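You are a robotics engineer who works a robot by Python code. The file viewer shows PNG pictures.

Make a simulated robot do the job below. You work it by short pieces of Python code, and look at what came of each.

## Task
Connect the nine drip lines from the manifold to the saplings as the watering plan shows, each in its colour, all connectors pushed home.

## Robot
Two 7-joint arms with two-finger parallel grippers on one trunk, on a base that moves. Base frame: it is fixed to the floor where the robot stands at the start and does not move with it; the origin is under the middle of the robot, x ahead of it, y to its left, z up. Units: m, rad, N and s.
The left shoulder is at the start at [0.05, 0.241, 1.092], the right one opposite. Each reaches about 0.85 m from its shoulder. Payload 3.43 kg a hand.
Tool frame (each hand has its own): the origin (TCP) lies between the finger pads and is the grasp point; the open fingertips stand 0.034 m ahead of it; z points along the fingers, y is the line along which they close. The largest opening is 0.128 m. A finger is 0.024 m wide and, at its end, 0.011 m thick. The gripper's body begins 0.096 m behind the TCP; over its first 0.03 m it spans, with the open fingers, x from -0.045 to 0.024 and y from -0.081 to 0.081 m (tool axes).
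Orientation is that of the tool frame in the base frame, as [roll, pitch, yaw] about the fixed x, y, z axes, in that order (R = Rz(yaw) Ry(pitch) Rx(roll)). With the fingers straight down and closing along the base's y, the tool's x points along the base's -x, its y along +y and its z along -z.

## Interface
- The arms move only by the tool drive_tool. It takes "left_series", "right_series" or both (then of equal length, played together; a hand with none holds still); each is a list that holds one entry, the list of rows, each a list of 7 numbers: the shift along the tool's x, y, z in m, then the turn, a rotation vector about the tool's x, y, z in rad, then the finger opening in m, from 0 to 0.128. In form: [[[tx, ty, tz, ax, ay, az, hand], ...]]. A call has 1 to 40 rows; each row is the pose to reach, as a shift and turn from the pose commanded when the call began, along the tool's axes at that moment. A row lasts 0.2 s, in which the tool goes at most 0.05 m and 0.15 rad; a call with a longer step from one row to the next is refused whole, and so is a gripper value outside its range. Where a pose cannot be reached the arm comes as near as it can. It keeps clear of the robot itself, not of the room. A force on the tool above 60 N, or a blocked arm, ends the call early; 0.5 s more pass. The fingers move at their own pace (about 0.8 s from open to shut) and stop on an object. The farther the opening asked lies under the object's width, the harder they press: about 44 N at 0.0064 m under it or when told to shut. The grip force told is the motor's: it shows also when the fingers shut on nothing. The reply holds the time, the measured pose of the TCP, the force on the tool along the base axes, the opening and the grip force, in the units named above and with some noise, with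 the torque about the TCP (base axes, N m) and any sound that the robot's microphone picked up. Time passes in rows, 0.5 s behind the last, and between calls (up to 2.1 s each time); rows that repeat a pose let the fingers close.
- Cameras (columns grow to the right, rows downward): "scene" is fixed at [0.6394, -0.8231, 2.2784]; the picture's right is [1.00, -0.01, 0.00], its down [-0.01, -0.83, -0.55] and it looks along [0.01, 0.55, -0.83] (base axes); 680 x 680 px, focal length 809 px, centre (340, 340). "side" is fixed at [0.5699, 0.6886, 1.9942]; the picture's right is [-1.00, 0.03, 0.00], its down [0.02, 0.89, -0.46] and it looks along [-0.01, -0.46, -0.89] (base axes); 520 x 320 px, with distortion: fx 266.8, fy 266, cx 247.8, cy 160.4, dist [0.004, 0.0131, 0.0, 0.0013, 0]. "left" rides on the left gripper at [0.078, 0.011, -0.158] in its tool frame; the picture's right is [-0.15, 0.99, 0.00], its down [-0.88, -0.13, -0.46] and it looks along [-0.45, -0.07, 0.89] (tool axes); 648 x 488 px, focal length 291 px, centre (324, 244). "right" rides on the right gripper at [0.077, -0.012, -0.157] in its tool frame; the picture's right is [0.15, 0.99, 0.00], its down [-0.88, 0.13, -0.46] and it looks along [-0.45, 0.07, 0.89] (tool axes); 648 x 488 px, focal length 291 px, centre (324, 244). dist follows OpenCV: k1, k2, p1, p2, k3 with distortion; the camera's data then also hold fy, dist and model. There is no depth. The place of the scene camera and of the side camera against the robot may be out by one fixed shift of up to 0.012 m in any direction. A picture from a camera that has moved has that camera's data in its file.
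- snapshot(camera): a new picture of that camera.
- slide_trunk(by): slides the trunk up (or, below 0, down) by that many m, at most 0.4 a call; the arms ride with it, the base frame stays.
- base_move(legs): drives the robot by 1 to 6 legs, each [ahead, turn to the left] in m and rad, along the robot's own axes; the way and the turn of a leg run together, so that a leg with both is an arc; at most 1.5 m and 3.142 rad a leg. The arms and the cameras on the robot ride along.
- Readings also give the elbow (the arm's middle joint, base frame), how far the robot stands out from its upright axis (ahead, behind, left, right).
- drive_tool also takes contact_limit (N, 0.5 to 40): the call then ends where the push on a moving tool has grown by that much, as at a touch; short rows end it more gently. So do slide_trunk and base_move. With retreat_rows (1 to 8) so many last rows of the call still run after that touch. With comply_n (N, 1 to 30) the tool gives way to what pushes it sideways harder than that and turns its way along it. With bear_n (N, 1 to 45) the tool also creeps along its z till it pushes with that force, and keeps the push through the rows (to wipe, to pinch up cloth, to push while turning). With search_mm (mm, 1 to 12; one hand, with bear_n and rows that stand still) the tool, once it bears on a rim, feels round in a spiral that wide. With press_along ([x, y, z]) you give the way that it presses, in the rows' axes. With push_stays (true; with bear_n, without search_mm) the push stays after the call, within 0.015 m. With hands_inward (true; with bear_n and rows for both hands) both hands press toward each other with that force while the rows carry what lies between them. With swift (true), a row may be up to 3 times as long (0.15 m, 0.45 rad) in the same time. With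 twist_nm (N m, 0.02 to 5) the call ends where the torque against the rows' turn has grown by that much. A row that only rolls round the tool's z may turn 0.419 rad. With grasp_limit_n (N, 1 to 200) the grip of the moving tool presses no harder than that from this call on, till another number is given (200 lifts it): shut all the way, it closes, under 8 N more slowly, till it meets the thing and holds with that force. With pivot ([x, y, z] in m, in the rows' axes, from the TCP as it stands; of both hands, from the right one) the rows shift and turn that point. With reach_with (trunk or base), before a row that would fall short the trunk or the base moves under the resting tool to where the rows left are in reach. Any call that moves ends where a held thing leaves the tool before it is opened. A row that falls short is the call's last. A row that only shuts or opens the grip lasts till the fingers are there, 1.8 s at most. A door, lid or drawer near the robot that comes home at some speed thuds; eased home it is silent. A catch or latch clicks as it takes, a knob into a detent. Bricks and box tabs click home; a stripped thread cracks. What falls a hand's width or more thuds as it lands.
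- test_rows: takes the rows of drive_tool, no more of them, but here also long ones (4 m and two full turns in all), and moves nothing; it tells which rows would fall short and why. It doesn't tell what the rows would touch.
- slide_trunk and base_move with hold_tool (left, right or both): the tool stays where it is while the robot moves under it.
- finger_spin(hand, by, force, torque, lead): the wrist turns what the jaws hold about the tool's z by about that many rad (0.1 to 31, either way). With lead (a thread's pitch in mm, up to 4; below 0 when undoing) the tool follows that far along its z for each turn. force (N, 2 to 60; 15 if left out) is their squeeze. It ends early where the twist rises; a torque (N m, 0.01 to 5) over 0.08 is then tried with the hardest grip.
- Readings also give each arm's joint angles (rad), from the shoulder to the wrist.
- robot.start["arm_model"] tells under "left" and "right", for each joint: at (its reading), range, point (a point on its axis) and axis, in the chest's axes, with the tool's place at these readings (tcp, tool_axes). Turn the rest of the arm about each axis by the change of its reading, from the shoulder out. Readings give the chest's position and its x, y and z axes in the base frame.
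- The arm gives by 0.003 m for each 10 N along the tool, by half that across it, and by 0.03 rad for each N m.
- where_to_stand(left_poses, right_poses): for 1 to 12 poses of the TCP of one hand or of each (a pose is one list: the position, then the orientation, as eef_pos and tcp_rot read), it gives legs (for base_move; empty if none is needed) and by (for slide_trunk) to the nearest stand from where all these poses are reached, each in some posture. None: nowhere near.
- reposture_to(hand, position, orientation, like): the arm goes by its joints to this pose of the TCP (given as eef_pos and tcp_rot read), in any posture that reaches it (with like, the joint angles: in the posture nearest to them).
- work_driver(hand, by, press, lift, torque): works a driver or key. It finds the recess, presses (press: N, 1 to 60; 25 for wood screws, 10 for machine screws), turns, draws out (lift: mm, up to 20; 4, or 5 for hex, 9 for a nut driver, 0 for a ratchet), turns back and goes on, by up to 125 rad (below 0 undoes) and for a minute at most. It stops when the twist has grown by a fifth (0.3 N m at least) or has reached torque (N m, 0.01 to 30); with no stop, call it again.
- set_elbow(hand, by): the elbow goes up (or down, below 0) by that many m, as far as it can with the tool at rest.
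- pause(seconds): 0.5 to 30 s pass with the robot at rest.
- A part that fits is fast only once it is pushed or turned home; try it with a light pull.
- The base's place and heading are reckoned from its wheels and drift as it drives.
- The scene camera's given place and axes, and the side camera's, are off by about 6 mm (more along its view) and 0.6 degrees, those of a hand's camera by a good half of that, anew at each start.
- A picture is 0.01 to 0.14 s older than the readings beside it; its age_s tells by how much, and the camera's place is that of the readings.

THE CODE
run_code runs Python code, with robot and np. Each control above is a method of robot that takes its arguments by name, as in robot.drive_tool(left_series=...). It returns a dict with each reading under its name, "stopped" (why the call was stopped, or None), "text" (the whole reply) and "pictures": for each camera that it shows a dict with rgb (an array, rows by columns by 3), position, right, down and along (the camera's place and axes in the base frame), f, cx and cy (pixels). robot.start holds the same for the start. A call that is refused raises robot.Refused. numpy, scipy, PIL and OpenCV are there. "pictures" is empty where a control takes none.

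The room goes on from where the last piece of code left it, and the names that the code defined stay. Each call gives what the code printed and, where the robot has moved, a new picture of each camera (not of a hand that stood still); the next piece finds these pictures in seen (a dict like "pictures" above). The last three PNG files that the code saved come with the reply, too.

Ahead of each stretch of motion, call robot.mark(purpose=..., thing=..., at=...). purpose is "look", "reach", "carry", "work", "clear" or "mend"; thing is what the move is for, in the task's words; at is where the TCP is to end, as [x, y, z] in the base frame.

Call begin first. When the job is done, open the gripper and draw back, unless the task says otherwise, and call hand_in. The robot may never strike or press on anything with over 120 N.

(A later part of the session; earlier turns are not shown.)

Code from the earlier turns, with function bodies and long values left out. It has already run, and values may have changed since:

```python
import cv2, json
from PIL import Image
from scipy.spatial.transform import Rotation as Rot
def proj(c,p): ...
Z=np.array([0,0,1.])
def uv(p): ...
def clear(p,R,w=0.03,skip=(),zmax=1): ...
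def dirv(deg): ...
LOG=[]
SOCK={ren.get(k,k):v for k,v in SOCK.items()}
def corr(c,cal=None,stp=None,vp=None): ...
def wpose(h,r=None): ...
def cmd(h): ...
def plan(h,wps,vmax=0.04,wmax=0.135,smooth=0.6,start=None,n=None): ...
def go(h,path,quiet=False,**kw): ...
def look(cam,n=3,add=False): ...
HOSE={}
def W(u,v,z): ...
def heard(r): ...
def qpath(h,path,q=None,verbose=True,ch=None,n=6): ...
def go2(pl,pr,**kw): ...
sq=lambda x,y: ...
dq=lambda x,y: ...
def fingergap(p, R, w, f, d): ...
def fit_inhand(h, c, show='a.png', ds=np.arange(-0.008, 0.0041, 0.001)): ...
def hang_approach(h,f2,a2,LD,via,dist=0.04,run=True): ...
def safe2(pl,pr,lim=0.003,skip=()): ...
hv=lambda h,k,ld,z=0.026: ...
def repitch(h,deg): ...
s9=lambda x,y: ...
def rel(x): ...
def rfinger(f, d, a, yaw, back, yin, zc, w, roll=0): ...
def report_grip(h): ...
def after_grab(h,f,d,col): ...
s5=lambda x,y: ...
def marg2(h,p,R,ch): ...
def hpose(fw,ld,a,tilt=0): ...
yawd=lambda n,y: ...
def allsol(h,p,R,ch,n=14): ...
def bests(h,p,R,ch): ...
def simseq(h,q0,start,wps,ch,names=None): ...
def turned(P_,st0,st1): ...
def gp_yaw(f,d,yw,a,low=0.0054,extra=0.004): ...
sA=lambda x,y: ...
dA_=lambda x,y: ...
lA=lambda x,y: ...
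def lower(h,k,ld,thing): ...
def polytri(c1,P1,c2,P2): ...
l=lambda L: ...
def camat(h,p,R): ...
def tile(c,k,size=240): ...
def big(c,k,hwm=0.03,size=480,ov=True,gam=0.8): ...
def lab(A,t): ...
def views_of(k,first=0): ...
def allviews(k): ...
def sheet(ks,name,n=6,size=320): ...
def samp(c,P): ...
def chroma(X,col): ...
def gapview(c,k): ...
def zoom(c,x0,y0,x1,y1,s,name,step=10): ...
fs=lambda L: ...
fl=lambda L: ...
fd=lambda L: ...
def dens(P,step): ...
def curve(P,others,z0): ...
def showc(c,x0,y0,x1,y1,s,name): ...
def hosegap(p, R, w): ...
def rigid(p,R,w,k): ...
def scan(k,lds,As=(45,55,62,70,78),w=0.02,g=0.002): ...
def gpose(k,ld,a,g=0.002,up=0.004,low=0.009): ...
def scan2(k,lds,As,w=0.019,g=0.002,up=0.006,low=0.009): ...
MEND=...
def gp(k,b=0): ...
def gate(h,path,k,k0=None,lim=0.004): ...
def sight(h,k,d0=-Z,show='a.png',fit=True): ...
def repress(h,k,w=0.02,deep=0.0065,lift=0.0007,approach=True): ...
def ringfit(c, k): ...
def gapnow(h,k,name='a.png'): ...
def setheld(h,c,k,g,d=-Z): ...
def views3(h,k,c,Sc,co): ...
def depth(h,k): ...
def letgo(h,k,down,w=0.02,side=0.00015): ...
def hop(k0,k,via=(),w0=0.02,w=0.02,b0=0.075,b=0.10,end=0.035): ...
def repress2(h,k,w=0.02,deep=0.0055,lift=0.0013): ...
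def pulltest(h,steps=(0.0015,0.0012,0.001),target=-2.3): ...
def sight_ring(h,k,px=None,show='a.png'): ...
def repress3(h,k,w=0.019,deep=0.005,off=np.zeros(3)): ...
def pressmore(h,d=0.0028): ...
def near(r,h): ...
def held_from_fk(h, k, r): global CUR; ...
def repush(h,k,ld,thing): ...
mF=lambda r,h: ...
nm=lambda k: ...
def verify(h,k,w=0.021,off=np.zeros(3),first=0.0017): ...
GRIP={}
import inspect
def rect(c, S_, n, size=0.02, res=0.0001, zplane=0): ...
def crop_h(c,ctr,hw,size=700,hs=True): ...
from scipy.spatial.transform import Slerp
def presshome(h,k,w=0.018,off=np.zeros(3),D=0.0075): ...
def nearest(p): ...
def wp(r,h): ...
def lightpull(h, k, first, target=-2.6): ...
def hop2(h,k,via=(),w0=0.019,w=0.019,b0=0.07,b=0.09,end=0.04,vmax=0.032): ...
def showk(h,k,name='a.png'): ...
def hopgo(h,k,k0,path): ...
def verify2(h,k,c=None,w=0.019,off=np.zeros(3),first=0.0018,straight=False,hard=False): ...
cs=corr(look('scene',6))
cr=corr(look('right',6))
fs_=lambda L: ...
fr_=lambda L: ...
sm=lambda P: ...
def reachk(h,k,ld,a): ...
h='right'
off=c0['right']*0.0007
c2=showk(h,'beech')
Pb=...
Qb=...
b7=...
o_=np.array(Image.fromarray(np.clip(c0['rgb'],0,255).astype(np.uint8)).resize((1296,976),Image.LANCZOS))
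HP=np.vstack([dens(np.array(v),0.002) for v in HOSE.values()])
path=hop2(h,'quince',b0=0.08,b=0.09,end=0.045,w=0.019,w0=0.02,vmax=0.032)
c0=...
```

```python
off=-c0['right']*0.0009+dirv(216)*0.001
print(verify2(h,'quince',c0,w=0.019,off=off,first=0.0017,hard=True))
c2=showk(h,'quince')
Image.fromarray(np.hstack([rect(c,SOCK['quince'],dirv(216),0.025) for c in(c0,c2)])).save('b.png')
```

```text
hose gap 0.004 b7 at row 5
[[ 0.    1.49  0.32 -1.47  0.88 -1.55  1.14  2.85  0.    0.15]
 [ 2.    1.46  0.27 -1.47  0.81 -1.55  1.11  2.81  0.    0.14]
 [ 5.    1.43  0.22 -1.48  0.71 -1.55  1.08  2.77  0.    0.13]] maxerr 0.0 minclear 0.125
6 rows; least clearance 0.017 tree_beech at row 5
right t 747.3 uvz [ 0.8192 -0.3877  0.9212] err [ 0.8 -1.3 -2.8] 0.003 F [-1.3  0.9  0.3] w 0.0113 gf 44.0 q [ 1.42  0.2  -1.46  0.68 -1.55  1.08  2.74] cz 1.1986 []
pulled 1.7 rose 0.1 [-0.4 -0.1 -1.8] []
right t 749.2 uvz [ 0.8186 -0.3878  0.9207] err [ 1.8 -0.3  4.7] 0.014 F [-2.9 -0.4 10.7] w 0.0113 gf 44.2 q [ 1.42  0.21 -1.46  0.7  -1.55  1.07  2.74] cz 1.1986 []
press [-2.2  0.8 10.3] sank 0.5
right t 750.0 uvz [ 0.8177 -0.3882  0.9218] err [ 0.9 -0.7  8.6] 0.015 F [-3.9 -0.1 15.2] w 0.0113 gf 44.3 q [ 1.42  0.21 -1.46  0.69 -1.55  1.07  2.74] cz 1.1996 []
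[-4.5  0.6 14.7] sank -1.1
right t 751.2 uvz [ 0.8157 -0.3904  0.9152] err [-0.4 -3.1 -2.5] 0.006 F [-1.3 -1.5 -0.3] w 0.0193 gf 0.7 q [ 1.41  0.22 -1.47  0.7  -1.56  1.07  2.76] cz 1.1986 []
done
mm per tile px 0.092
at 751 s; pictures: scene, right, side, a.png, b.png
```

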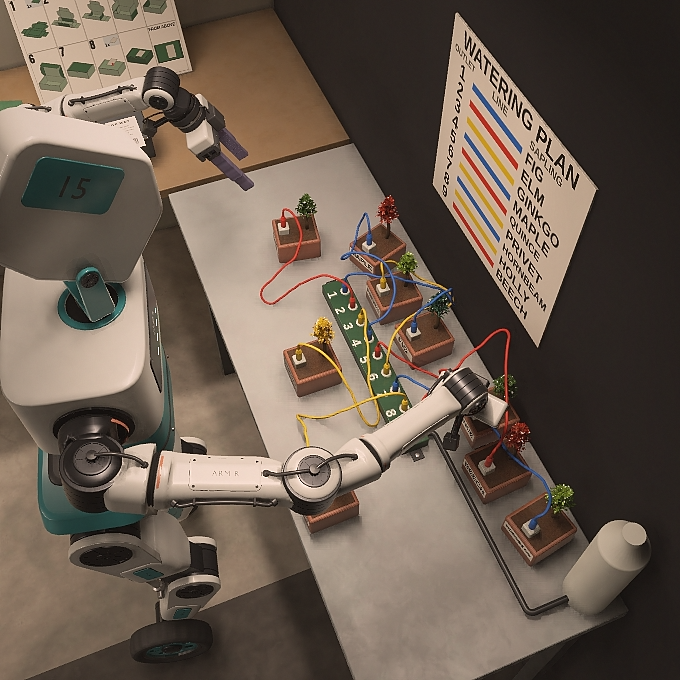

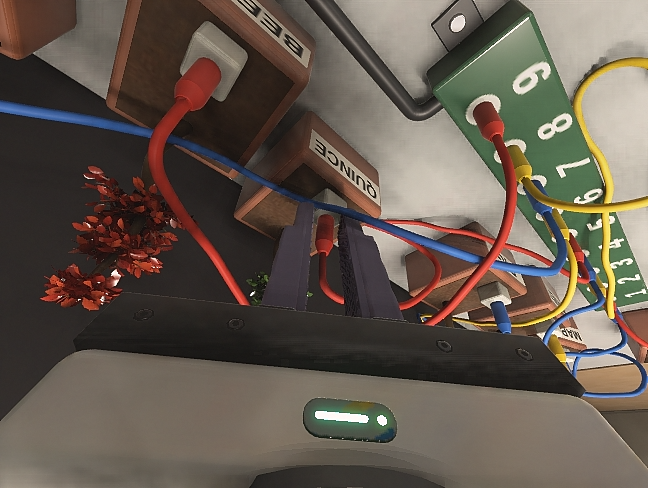

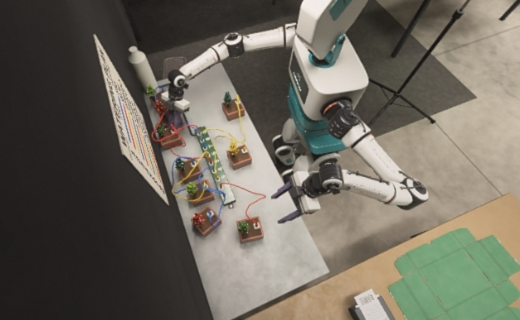

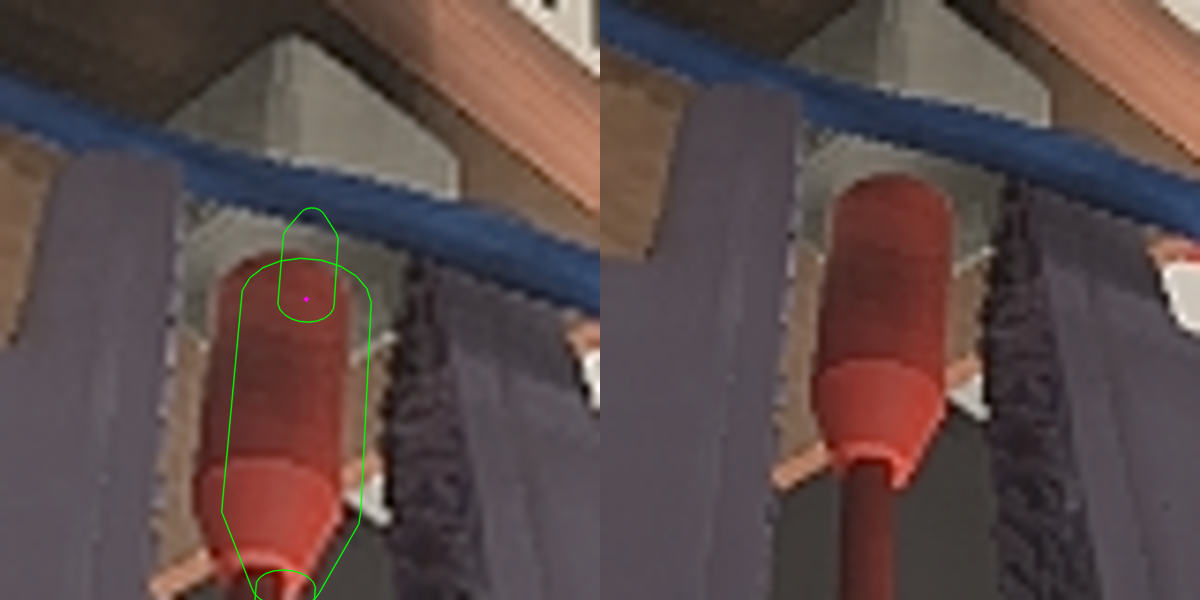

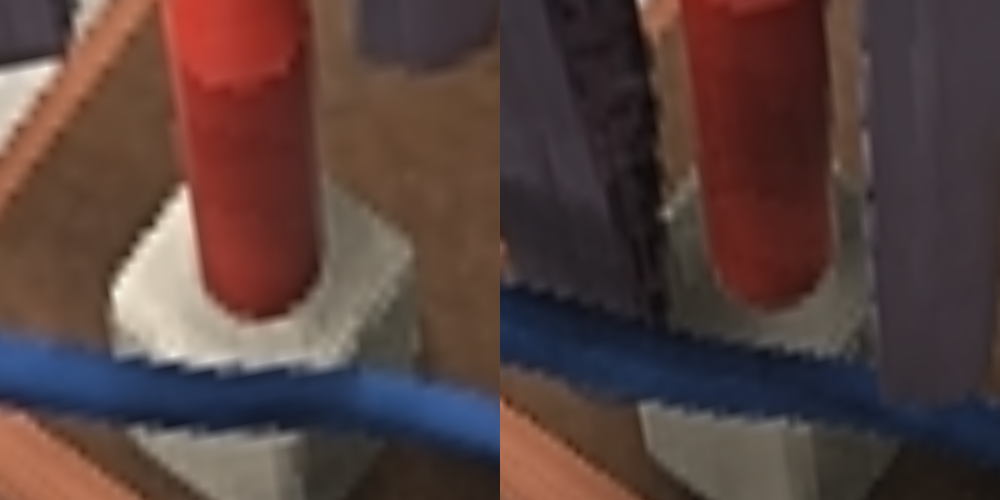

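```python
k='quince';p,R=cmd(h);print(uv(p),uv(wpose(h)[0]),uv(GRIP[k][0]))
p1=p+Z*0.0045+dirv(36)*0.001
robot.mark(purpose='work',thing='light pull on the connector at the quince, then press it home',at=p1.tolist())
r=go(h,[(p1,R,0.019),(p1,R,0.019),(p1,R,0)],contact_limit=8);z0=wpose(h)[0][2];tot=0;s=0.002;state='unsure'
if not r['stopped'] and 0.009<r[h+'_gripper_width']<0.013:
    for i in range(5):
        p,R=cmd(h);F=np.array(CUR.get(h+'_mean force',CUR[h+'_contact_force']));r=go(h,[(p+Z*s+F*[1,1,0]*0.00008,R,0)]*3,quiet=True);tot+=s;F=mF(r,h);dz=wpose(h)[0][2]-z0
        print('pulled %.1f rose %.1f'%(tot*1000,dz*1000),F.round(1),heard(r))
        if F[2]<-2.7: state='holds';break
        if dz>0.0016: state='free';break
        s=float(np.clip((F[2]+3)*0.0005,0.0006,0.0013))
    if state=='holds':
        p,R=cmd(h);d=-Z*(tot+0.004)+dirv(216)*0.001
        robot.mark(purpose='clear',thing='drip line connector at the quince',at=(p+d).tolist())
        r=go(h,[(p+d,R,0),(p+d,R,0),(p+d,R,0.019)])
print(state);c3=showk(h,'quince')
Image.fromarray(np.hstack([rect(c,SOCK['quince'],dirv(216),0.025) for c in(c0,c2,c3)])).save('b.png')
```

```text
[ 0.8161 -0.3874  0.9177] [ 0.8157 -0.3904  0.9152] [ 0.8192 -0.3877  0.9212]
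right t 752.5 uvz [ 0.8172 -0.3879  0.9199] err [ 0.3 -1.1 -2.3] 0.004 F [ 0.2 -0.6  1.2] w 0.0116 gf 43.6 q [ 1.42  0.21 -1.47  0.7  -1.56  1.08  2.76] cz 1.1986 []
pulled 2.0 rose 0.0 [ 0.8 -0.  -1.1] []
pulled 2.9 rose 0.1 [-0.2 -0.7 -3.2] []
right t 755.3 uvz [ 0.818  -0.3894  0.9172] err [ 1.8 -1.9 -1. ] 0.007 F [ 0.6 -0.3  0.3] w 0.0195 gf 0.2 q [ 1.41  0.22 -1.47  0.71 -1.56  1.07  2.75] cz 1.1985 []
holds
mm per tile px 0.092
at 755 s; pictures: scene, side, a.png, b.png
```

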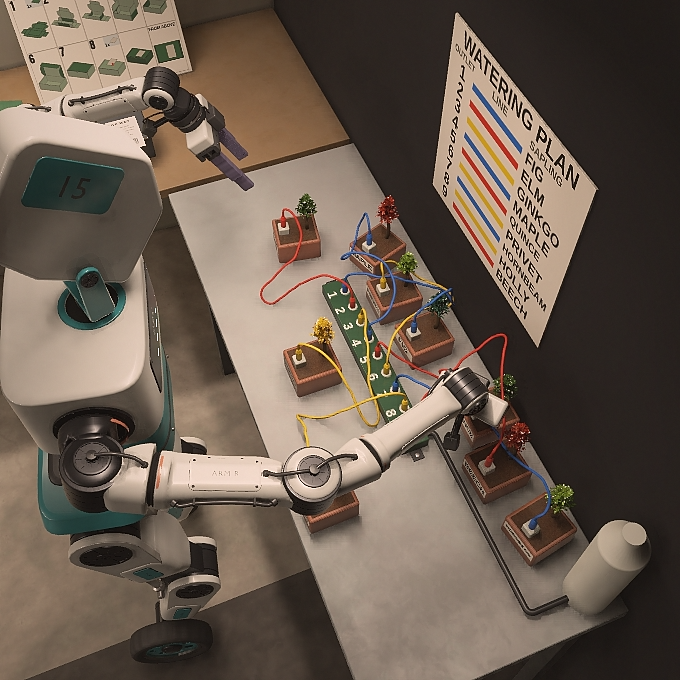

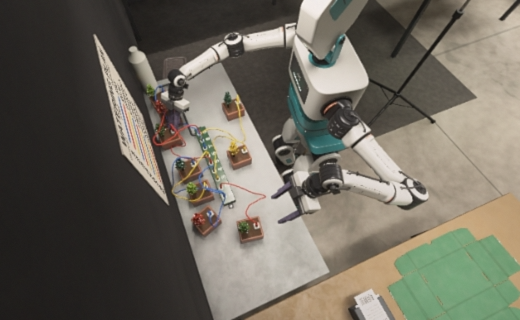

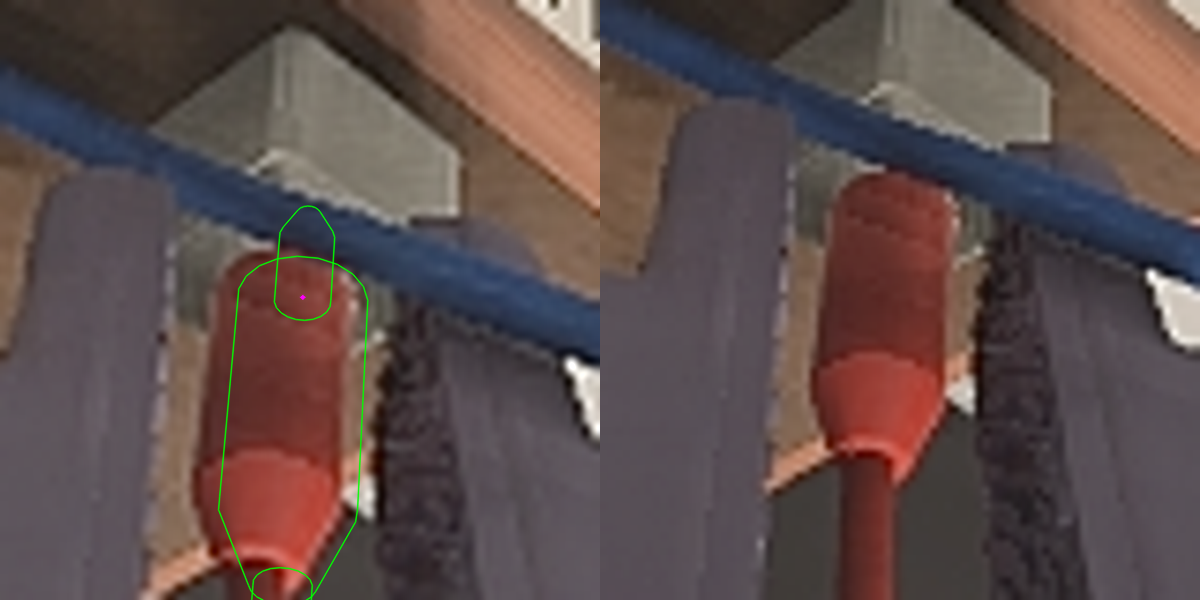

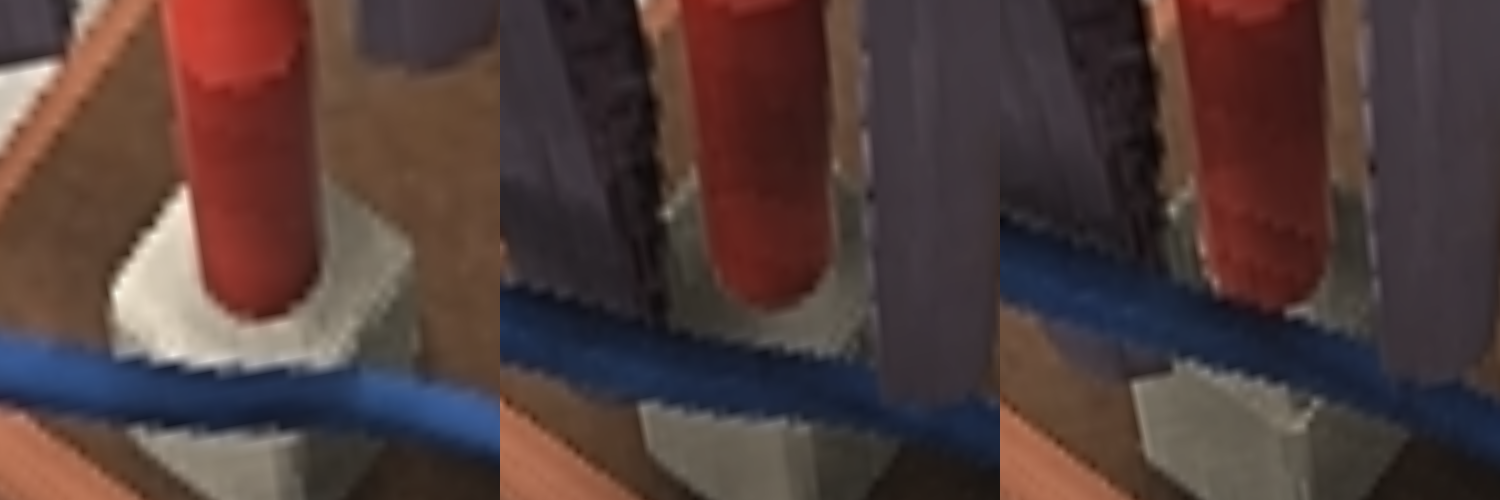

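```python
cs2=corr(look('scene',6))
Image.fromarray(np.hstack([crop_h(cs,SOCK['quince'],80,size=600,hs=False),crop_h(cs2,SOCK['quince'],80,size=600,hs=False)])).save('a.png')
Image.fromarray(np.clip(c3['rgb'],0,255).astype(np.uint8)).resize((1296,976),Image.LANCZOS).save('b.png')
MEND['holly']=(238,58,0.0002,0.005)
p,R=cmd(h);pg,Rg=gp('holly',0.08);sl=Slerp([0,1],Rot.from_matrix([R,Rg]))
path=plan(h,[(p-R[:,2]*0.085+Z*0.008,R,0.019),(W(0.66,-0.49,1.04),sl(0.4).as_matrix(),0.02),(W(0.52,-0.53,1.03),sl(0.85).as_matrix(),0.02),(pg,Rg,0.02),(*gp('holly',0.04),0.02)],vmax=0.038,smooth=0.5)
print([(int(rigid(p,R,w,'holly')[0]*1000),rigid(p,R,w,'holly')[1]) for p,R,w in path])
print([(int(hosegap(p,R,w)[0]*1000),str(hosegap(p,R,w)[1])) for p,R,w in path])
print(gate(h,path,'holly','quince'));qpath(h,path,n=10)
```

```text
[(3, 'plug_quince'), (14, 'plug_quince'), (46, 'plug_quince'), (58, 'plug_beech'), (73, 'plug_beech'), (96, 'plug_beech'), (106, 'tree_holly'), (82, 'tree_holly'), (65, 'tree_holly'), (56, 'tree_holly'), (50, 'tree_holly'), (44, 'tree_holly'), (36, 'tree_holly'), (28, 'tree_holly'), (23, 'tree_holly')]
[(2, 'b7'), (17, 'b7'), (47, 'b7'), (67, 'r9'), (81, 'r9'), (103, 'r9'), (129, 'r9'), (158, 'r9'), (134, 'y8b'), (116, 'y8b'), (93, 'y8b'), (65, 'y8b'), (43, 'y8b'), (22, 'y8b'), (14, 'y8b')]
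hose gap 0.003 b7 at row 0
[[ 0.    1.44  0.26 -1.47  0.79 -1.56  1.1   2.8   0.    0.13]
 [ 7.    1.57  1.06 -1.43  1.71 -1.36  1.24  2.75  0.    0.25]
 [14.    1.32  1.51 -1.48  2.32 -1.45  0.95  2.66  0.    0.12]] maxerr 0.0 minclear 0.118
15 rows; least clearance 0.024 tree_holly at row 14
True
[[ 0.    1.44  0.26 -1.47  0.79 -1.56  1.1   2.8   0.    0.13]
 [ 1.    1.49  0.34 -1.47  0.92 -1.55  1.15  2.86  0.    0.16]
 [ 3.    1.55  0.57 -1.45  1.22 -1.52  1.21  2.91  0.    0.21]
 [ 4.    1.56  0.7  -1.45  1.36 -1.48  1.22  2.89  0.    0.22]
 [ 6.    1.57  0.94 -1.43  1.6  -1.4   1.24  2.8   0.    0.25]
 [ 7.    1.57  1.06 -1.43  1.71 -1.36  1.24  2.75  0.    0.25]
 [ 9.    1.53  1.31 -1.41  1.92 -1.27  1.23  2.61  0.    0.23]
 [10.    1.51  1.42 -1.41  2.03 -1.24  1.2   2.56  0.    0.2 ]
 [12.    1.42  1.55 -1.44  2.28 -1.31  1.06  2.59  0.    0.14]
 [14.    1.32  1.51 -1.48  2.32 -1.45  0.95  2.66  0.    0.12]] maxerr 0.0 minclear 0.118
at 755 s; pictures: scene, side, a.png, b.png
```

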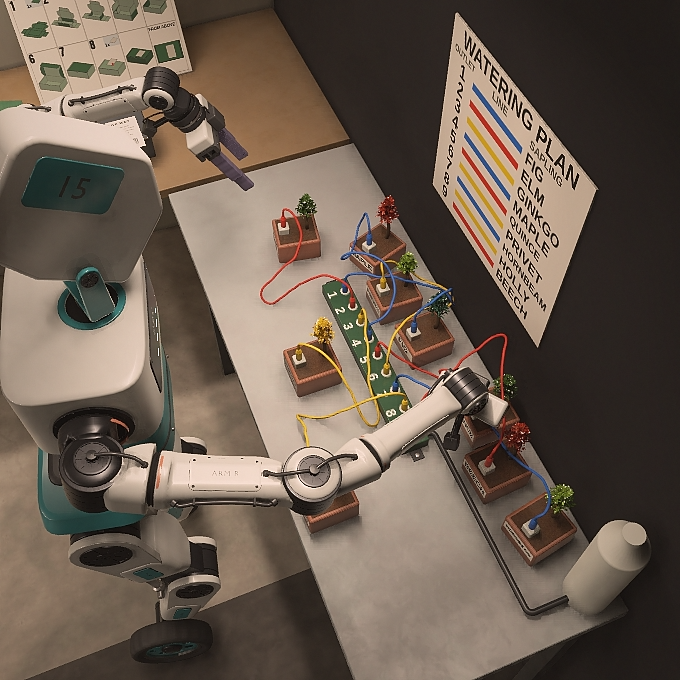

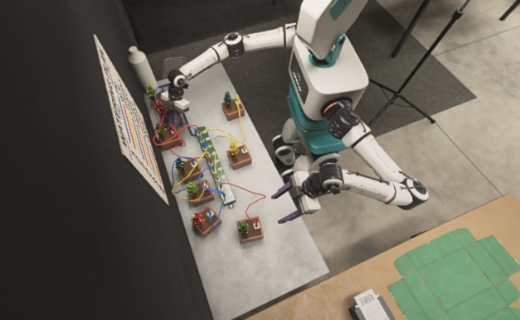

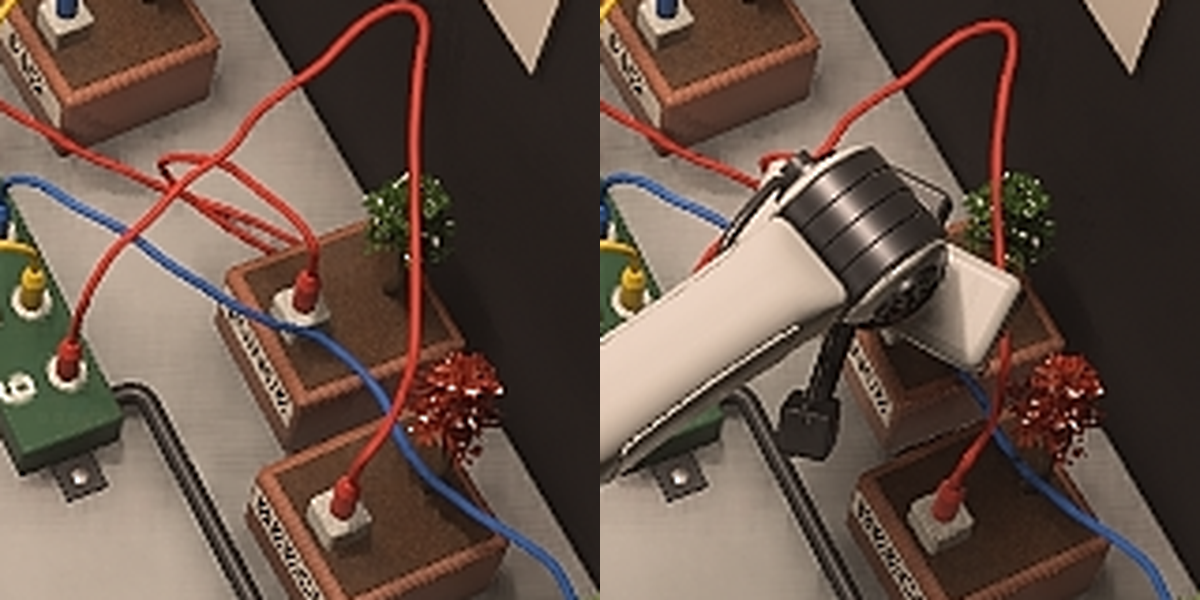

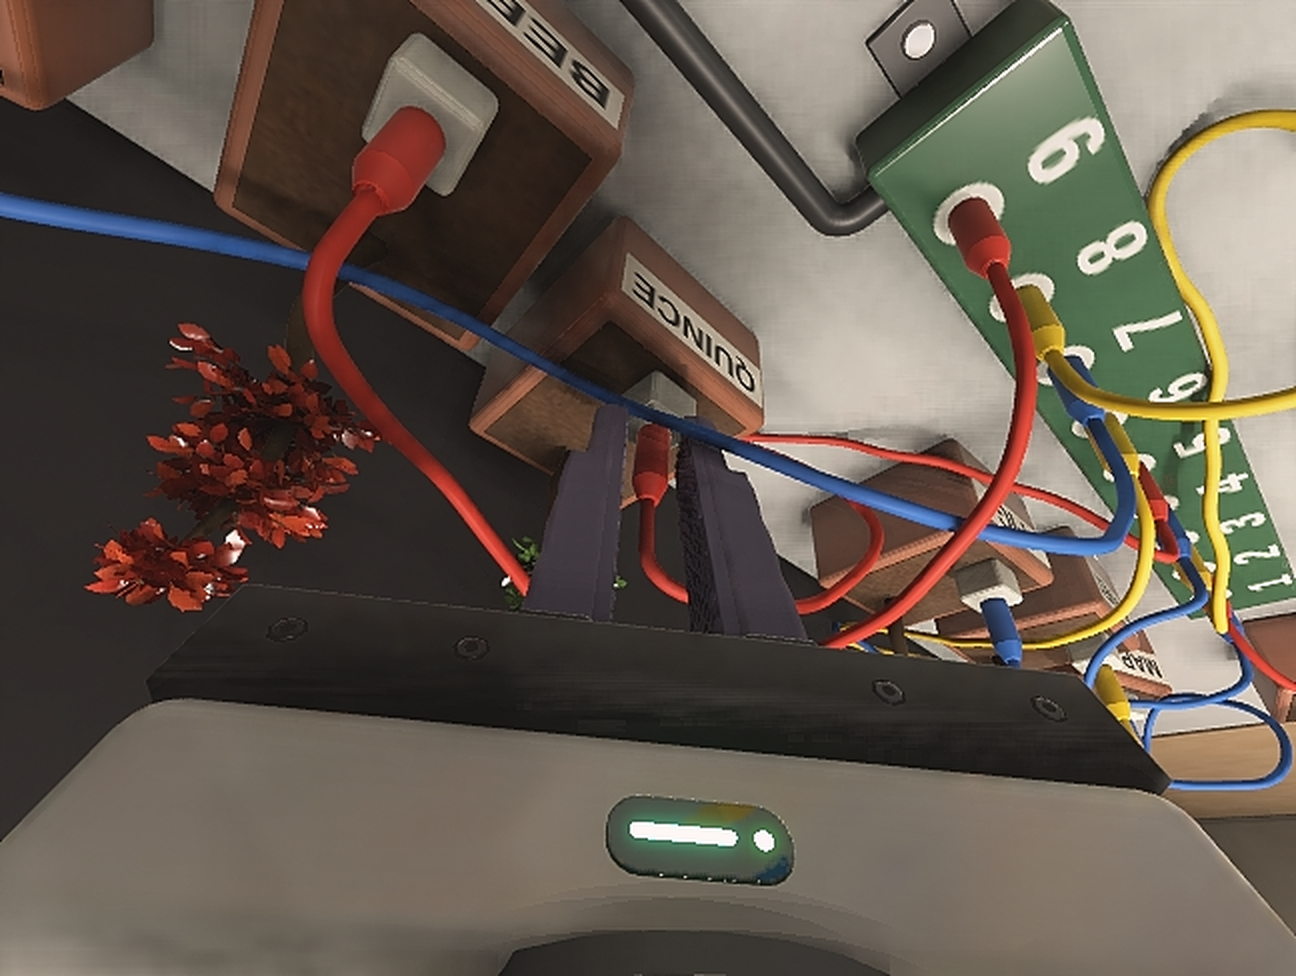

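```python
c0=hopgo(h,'holly','quince',path)
```

```text
[(2, 'b7'), (17, 'b7'), (47, 'b7'), (67, 'r9'), (81, 'r9'), (103, 'r9'), (129, 'r9'), (158, 'r9'), (134, 'y8b'), (116, 'y8b'), (93, 'y8b'), (65, 'y8b'), (43, 'y8b'), (22, 'y8b'), (14, 'y8b')]
hose gap 0.003 b7 at row 0
[[ 0.    1.44  0.26 -1.47  0.79 -1.56  1.1   2.8   0.    0.13]
 [ 7.    1.57  1.06 -1.43  1.71 -1.36  1.24  2.75  0.    0.25]
 [14.    1.32  1.51 -1.48  2.32 -1.45  0.95  2.66  0.    0.12]] maxerr 0.0 minclear 0.118
15 rows; least clearance 0.024 tree_holly at row 14
right t 758.7 uvz [ 0.4505 -0.458   0.9515] err [ 0.4 -0.2 -3.5] 0.004 F [-0.   0.8 -0.1] w 0.0195 gf 0.0 q [ 1.25  1.5  -1.43  2.31 -1.46  0.94  2.66] cz 1.1989 []
mm per tile px 0.105
at 759 s; pictures: scene, right, side, a.png
```

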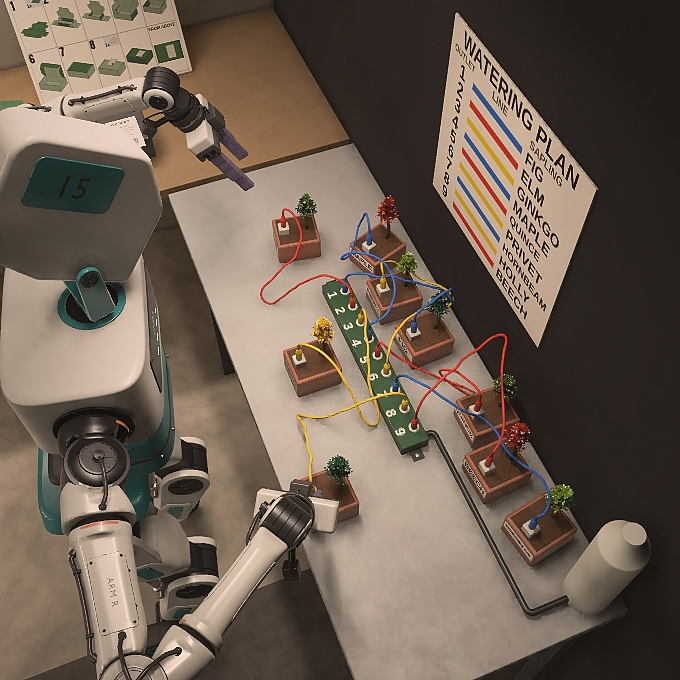

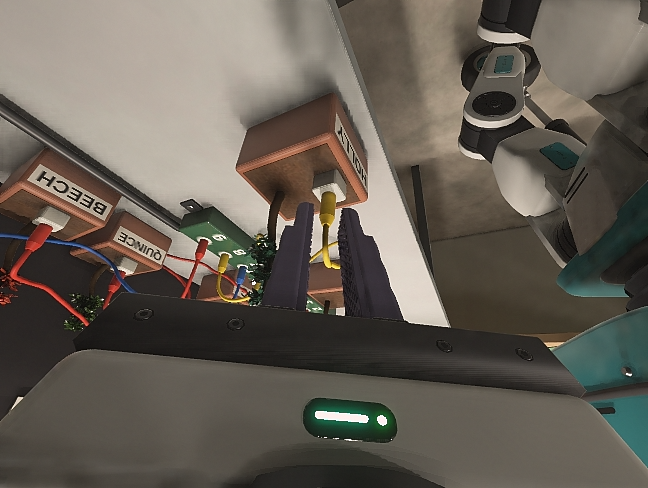

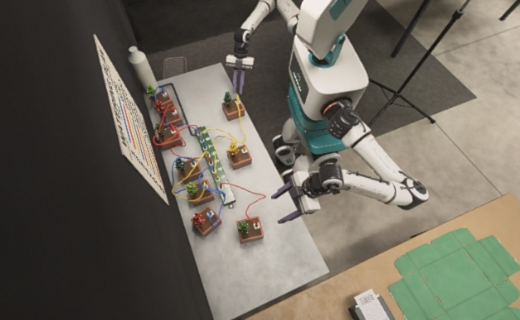

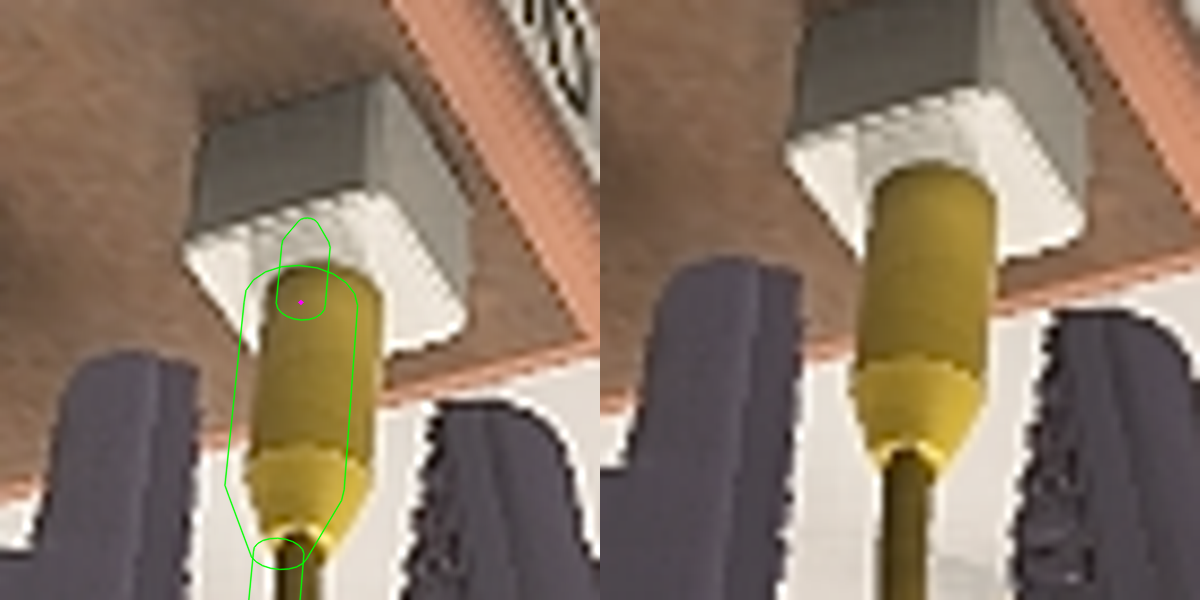

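```python
src=inspect.getsource(verify2).replace("F[2]<-2.6 or (F[2]<-1.8 and dz<0.0005)","F[2]<-2.4").replace('def verify2','def verify3');exec(src)
off=c0['right']*0.0016+dirv(238)*0.0005
print(verify3(h,'holly',c0,w=0.02,off=off,first=0.0018))
c2=showk(h,'holly')
Image.fromarray(np.hstack([rect(c,SOCK['holly'],dirv(265),0.025) for c in(c0,c2)])).save('b.png')
```

```text
hose gap 0.010 y8b at row 1
[[ 0.    1.23  1.49 -1.42  2.32 -1.48  0.94  2.68  0.    0.12]
 [ 2.    1.18  1.44 -1.43  2.31 -1.55  0.9   2.72  0.    0.11]
 [ 4.    1.14  1.41 -1.42  2.3  -1.59  0.89  2.74  0.    0.11]] maxerr 0.0 minclear 0.114
5 rows; least clearance 0.015 tree_holly at row 3
right t 761.4 uvz [ 0.4598 -0.4415  0.921 ] err [ 0.1 -1.9  0.1] 0.007 F [-2.2  3.1 -0.8] w 0.0115 gf 44.0 q [ 1.18  1.42 -1.47  2.29 -1.57  0.88  2.72] cz 1.1989 []
pulled 1.8 rose 0.4 [-1.4  0.6 -3.8] []
right t 763.3 uvz [ 0.4617 -0.4414  0.9175] err [ 2.7 -1.3  0.1] 0.009 F [-0.5 -0.1  0.1] w 0.0197 gf 0.0 q [ 1.18  1.42 -1.47  2.29 -1.59  0.87  2.72] cz 1.1988 []
done
mm per tile px 0.092
at 763 s; pictures: scene, right, side, a.png, b.png
```

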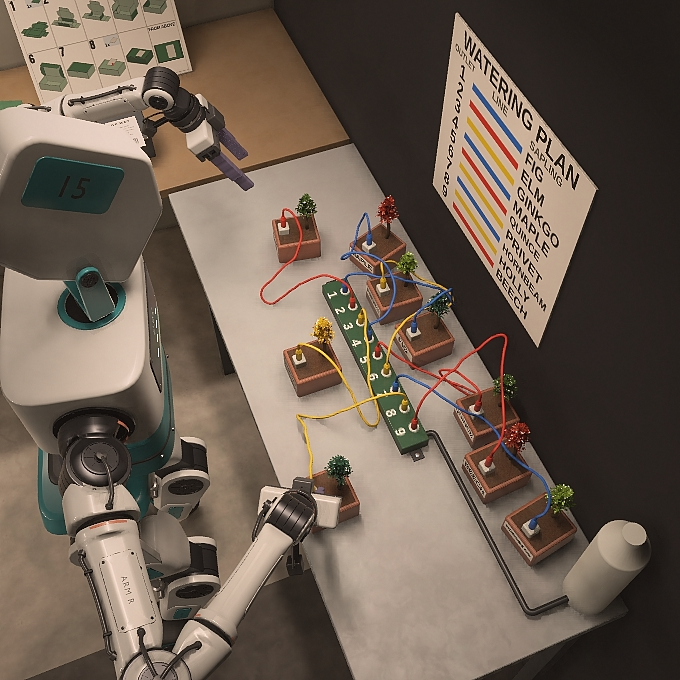

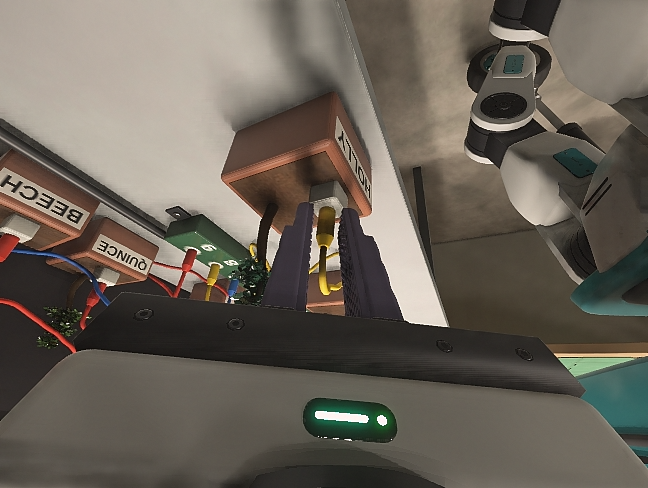

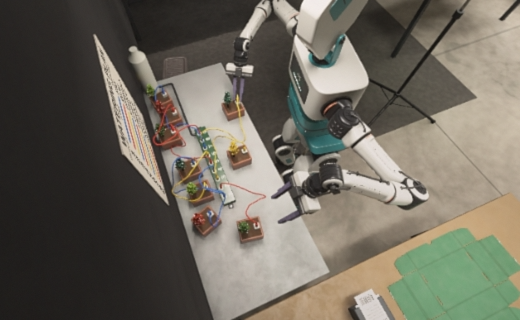

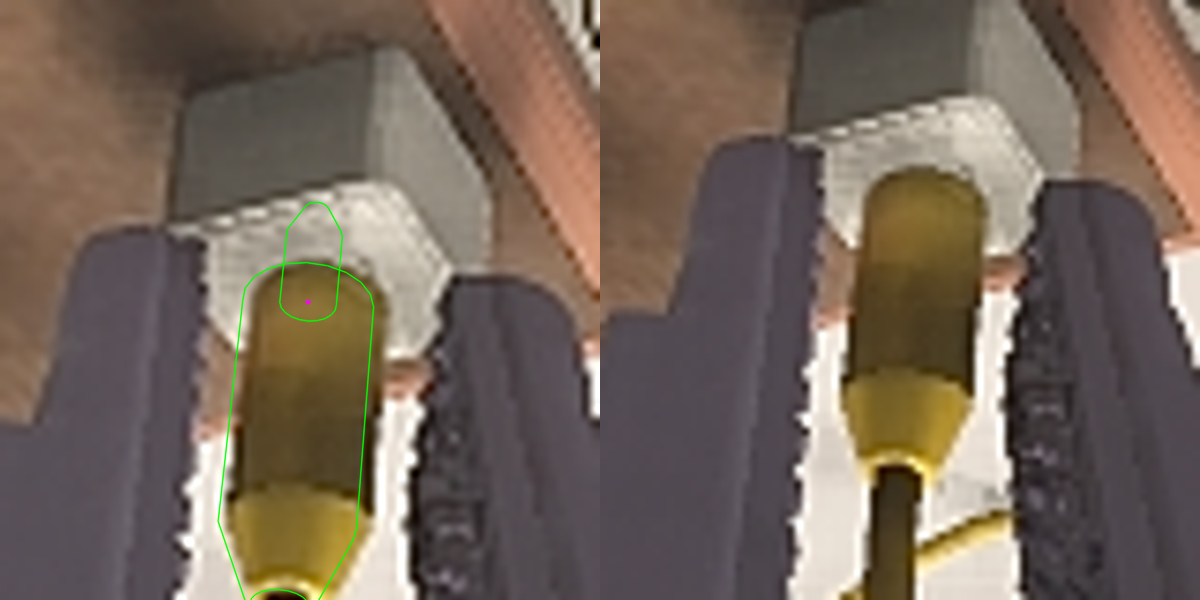

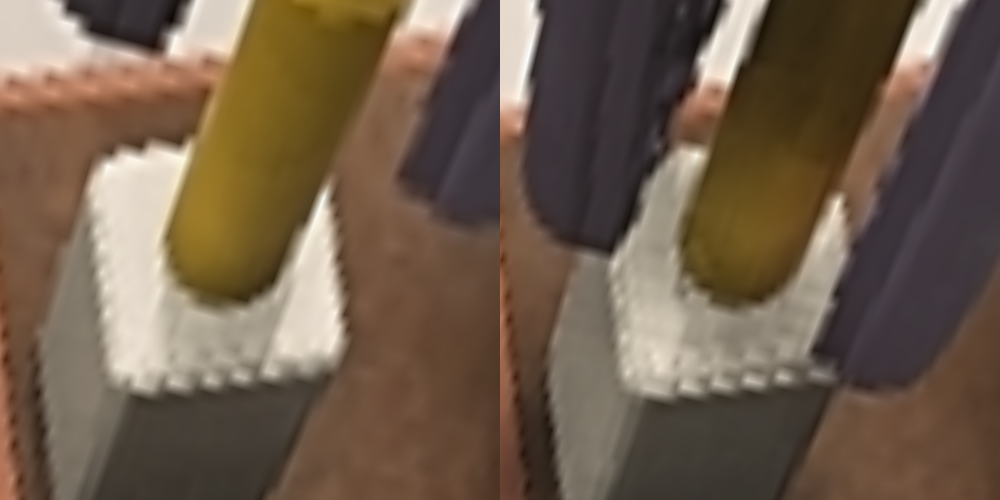

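```python
for hh in('left','right'):
    X=np.array([(r['time_s'],*r[hh+'_mean force']) for r in LOG if hh+'_mean force' in r and r[hh+'_finger_force']<1 and r[hh+'_eef_pos'][2]>1.0])
    print(hh,len(X),X[:,1:].mean(0).round(2),X[:,1:].std(0).round(2))
    if len(X): print(X[-25:,[0,3]].round(1).tolist())
X=np.array([(r['time_s'],r['left_contact_force'][2]) for r in LOG[150:] if 'left_contact_force' in r and r['left_finger_force']<1]);print(X[:,1].mean().round(2),X[:,1].std().round(2),X.round(1).tolist())
for i in(208,213,219,243,244): print(i,LOG[i]['left_mean force'],LOG[i]['left_contact_force'])
```

```text
left 28 [-0.01  0.01  0.08] [0.19 0.22 0.2 ]
[[47.6, -0.2], [127.5, 0.2], [259.5, 0.5], [316.3, 0.1], [382.0, -0.0], [425.2, -0.0], [437.6, 0.4], [473.7, -0.1], [475.5, 0.3], [484.5, -0.1], [523.9, -0.1], [733.6, 0.2], [734.3, 0.5], [735.4, 0.1], [740.9, 0.1], [742.1, -0.2], [748.0, -0.2], [749.2, -0.1], [750.0, -0.0], [752.5, -0.1], [753.5, 0.0], [754.2, 0.2], [755.3, -0.1], [762.1, 0.2], [763.3, -0.1]]
right 84 [-0.01 -0.01  0.02] [0.25 0.21 0.21]
[[654.3, 0.2], [663.5, 0.0], [664.3, -0.1], [665.6, -0.0], [666.2, -0.0], [666.9, 0.1], [672.1, 0.1], [673.2, 0.3], [673.9, -0.4], [674.6, 0.2], [675.3, 0.6], [684.6, -0.0], [685.9, 0.0], [691.5, -0.0], [692.6, -0.1], [698.8, 0.4], [700.1, 0.1], [707.3, -0.1], [708.0, -0.0], [709.2, 0.4], [710.0, -0.2], [717.7, -0.3], [718.8, -0.2], [724.8, 0.1], [726.0, -0.2]]
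-0.0 0.6 [[545.0, -0.1], [548.2, -1.1], [555.1, 0.0], [556.4, 0.0], [562.4, 0.8], [564.2, 0.0], [569.6, 0.3], [572.6, -0.5], [577.2, -0.2], [581.1, -0.4], [607.6, 0.5], [609.6, 1.0], [615.2, 0.0], [617.6, -0.3], [624.3, 0.4], [625.9, 1.3], [632.1, 1.3], [636.4, 0.0], [643.0, 0.0], [645.8, -0.7], [652.6, 0.9], [655.7, 0.1], [659.4, -0.8], [677.5, -0.1], [679.8, -0.1], [682.1, -0.5], [685.9, 0.5], [688.0, 0.4], [692.6, -0.4], [695.4, -0.7], [700.1, -0.5], [703.2, 0.2], [711.5, -0.1], [714.1, 0.4], [718.8, -0.9], [721.5, 0.3], [727.0, 0.5], [730.0, 0.4], [732.9, -0.7], [733.6, 0.4], [734.3, -0.9], [735.4, -0.5], [737.6, -0.1], [740.2, -1.2], [740.9, -0.4], [742.1, 0.3], [744.3, -0.3], [747.3, -1.0], [748.0, -0.1], [749.2, -0.6], [750.0, 1.5], [751.2, 1.0], [752.5, -0.4], [753.5, 0.3], [754.2, 0.8], [755.3, 0.3], [758.7, -0.2], [761.4, 0.1], [762.1, -0.3], [763.3, 0.0]]
208 [0.59, -2.5, -2.03] [0.4, -2.5, -2.3]
213 [0.79, -1.64, -2.51] [0.9, -1.7, -3.2]
219 [0.81, -1.87, -1.86] [0.7, -1.9, -1.5]
243 [-0.2, -0.68, -1.4] [-0.7, 0.7, -2.1]
244 [-0.45, 0.37, -1.61] [-1.0, 1.0, -1.6]
at 763 s; pictures: none, as the robot has not moved
```

```python
MEND['m8']=(179,66,0.0002,0.0055);MEND['m5']=(193,81,0.0002,0.008)
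scan2('m8',[172,179,186],[60,66,72],g=0.0002,up=0.0055,w=0.019)
scan2('m5',[186,193,200],[78,81,84],g=0.0002,up=0.008,w=0.019)
h='left';p,R=cmd(h);pg,Rg=gp('m8',0.10);sl=Slerp([0,1],Rot.from_matrix([R,Rg]))
pl=plan(h,[(W(0.66,0.03,1.09),sl(0.4).as_matrix(),0.04),(W(0.68,-0.2,1.07),sl(0.9).as_matrix(),0.019),(pg,Rg,0.019),(*gp('m8',0.04),0.019)],vmax=0.042,smooth=0.6)
p,R=cmd('right')
pr=plan('right',[(p-R[:,2]*0.07,R,0.02),(W(0.47,-0.58,1.08),R,0.08)],vmax=0.03,n=len(pl))
print([(int(rigid(p,R,w,'m8')[0]*1000),rigid(p,R,w,'m8')[1]) for p,R,w in pl])
print([(int(hosegap(p,R,w)[0]*1000),str(hosegap(p,R,w)[1])) for p,R,w in pl])
print(gate('left',pl,'m8'),gate('right',pr,'holly'))
print([(int(clear(p,R,w,skip=tuple(HOSE))[0]*1000),clear(p,R,w,skip=tuple(HOSE))[1],round(w,3)) for p,R,w in pr])
```

```text
m8 172  | 60:   3 y8  16 plug_m7 | 66:   3 y8  16 plug_m7 | 72:   3 y8  15 plug_m7
m8 179  | 60:   5 y8  17 plug_m7 | 66:   5 y8  17 plug_m7 | 72:   4 y8  17 plug_m7
m8 186  | 60:  -2 y8  17 plug_m9 | 66:   0 y8  16 plug_m9 | 72:   2 y8  16 plug_m9
m5 186  | 78:  -7 y3   6 tree_gink | 81:  -6 y3   8 tree_gink | 84:  -5 y3  11 tree_gink
m5 193  | 78:  -7 y3  13 tree_gink | 81:  -6 y3  16 plug_m6 | 84:  -6 y3  15 plug_m6
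m5 200  | 78:  -7 y3   5 tree_gink | 81:  -7 y3  13 plug_m6 | 84:  -6 y3  13 plug_m6
[(129, 'plug_elm'), (113, 'tree_elm'), (107, 'tree_elm'), (112, 'tree_elm'), (129, 'tree_elm'), (134, 'tree_ginkgo'), (106, 'tree_ginkgo'), (82, 'tree_ginkgo'), (68, 'tree_ginkgo'), (68, 'tree_ginkgo'), (68, 'tree_ginkgo'), (73, 'tree_ginkgo'), (80, 'tree_ginkgo'), (69, 'plug_m7'), (41, 'plug_m7'), (22, 'plug_m7'), (20, 'plug_m7')]
[(147, 'r2'), (131, 'r2'), (125, 'r2'), (132, 'r2'), (140, 'r2'), (130, 'b4'), (124, 'b4'), (132, 'b4'), (144, 'y3'), (134, 'y3'), (129, 'y3'), (107, 'b7'), (72, 'b7'), (44, 'b7'), (10, 'y8'), (3, 'y8'), (4, 'y8')]
hose gap 0.004 y8 at row 15
[[ 0.    1.74  1.97 -1.3   2.31  1.62 -1.44  0.38  0.    0.21]
 [ 8.    1.74  0.73 -1.46  1.98  1.33 -1.63  1.35  0.    0.16]
 [16.    1.52  0.05 -1.74  1.36  1.13 -1.38  1.57  0.    0.1 ]] maxerr 0.0 minclear 0.098
17 rows; least clearance 0.020 plug_m7 at row 16
hose gap 0.012 y8b at row 0
[[ 0.    1.17  1.43 -1.45  2.3  -1.58  0.88  2.72  0.    0.11]
 [ 8.    1.26  1.6  -1.22  2.22 -1.21  1.14  2.48  0.    0.16]
 [16.    1.33  1.56 -1.06  1.93 -1.07  1.44  2.34  0.    0.23]] maxerr 0.0 minclear 0.114
17 rows; least clearance 0.017 tree_holly at row 0
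True True
[(1, 'plug_holly', np.float64(0.02)), (3, 'plug_holly', np.float64(0.02)), (9, 'plug_holly', np.float64(0.02)), (15, 'plug_holly', np.float64(0.02)), (22, 'plug_holly', np.float64(0.02)), (32, 'plug_holly', np.float64(0.023)), (44, 'plug_holly', np.float64(0.029)), (54, 'tree_holly', np.float64(0.035)), (64, 'tree_holly', np.float64(0.04)), (75, 'tree_holly', np.float64(0.046)), (87, 'tree_holly', np.float64(0.051)), (98, 'tree_holly', np.float64(0.057)), (107, 'tree_holly', np.float64(0.063)), (118, 'tree_holly', np.float64(0.068)), (128, 'tree_holly', np.float64(0.074)), (137, 'tree_holly', np.float64(0.078)), (141, 'tree_holly', np.float64(0.08))]
at 763 s; pictures: scene, side
```

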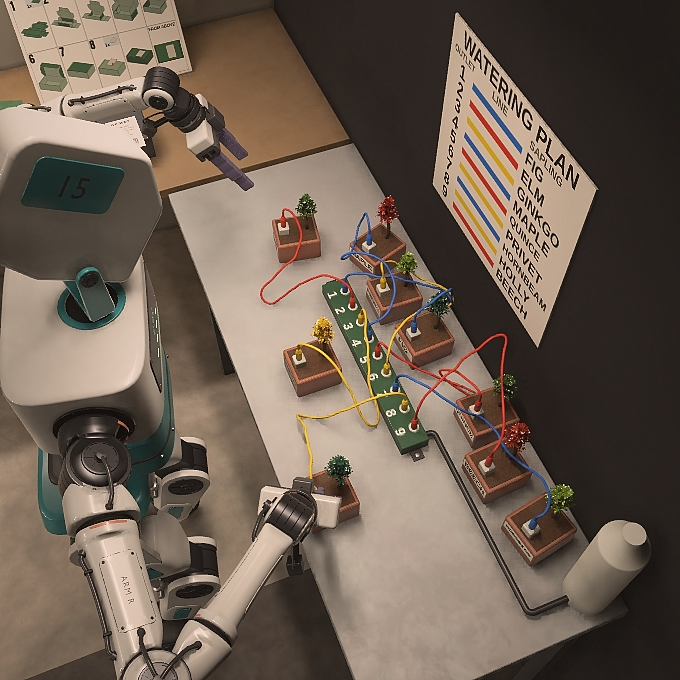

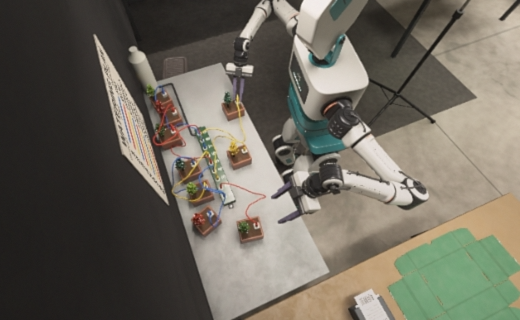

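```python
robot.mark(purpose='reach',thing='drip line connector at outlet 8',at=gp('m8')[0].tolist())
go2(pl,pr);c0=showk('left','m8')
```

```text
left t 767.5 uvz [ 0.6818 -0.3023  0.9069] err [-1.3 -4.  -1.9] F [0.4 0.7 0.5] w 0.019 q [ 1.46  0.04 -1.67  1.35  1.06 -1.43  1.54]
right t 767.5 uvz [ 0.4703 -0.5807  1.0815] err [ 0.3 -0.7  1.5] F [ 0.8  0.1 -0.5] w 0.0828 q [ 1.43  1.55 -1.15  1.92 -1.06  1.45  2.33]
[]
mm per tile px 0.101
at 768 s; pictures: scene, right, left, side, a.png
```

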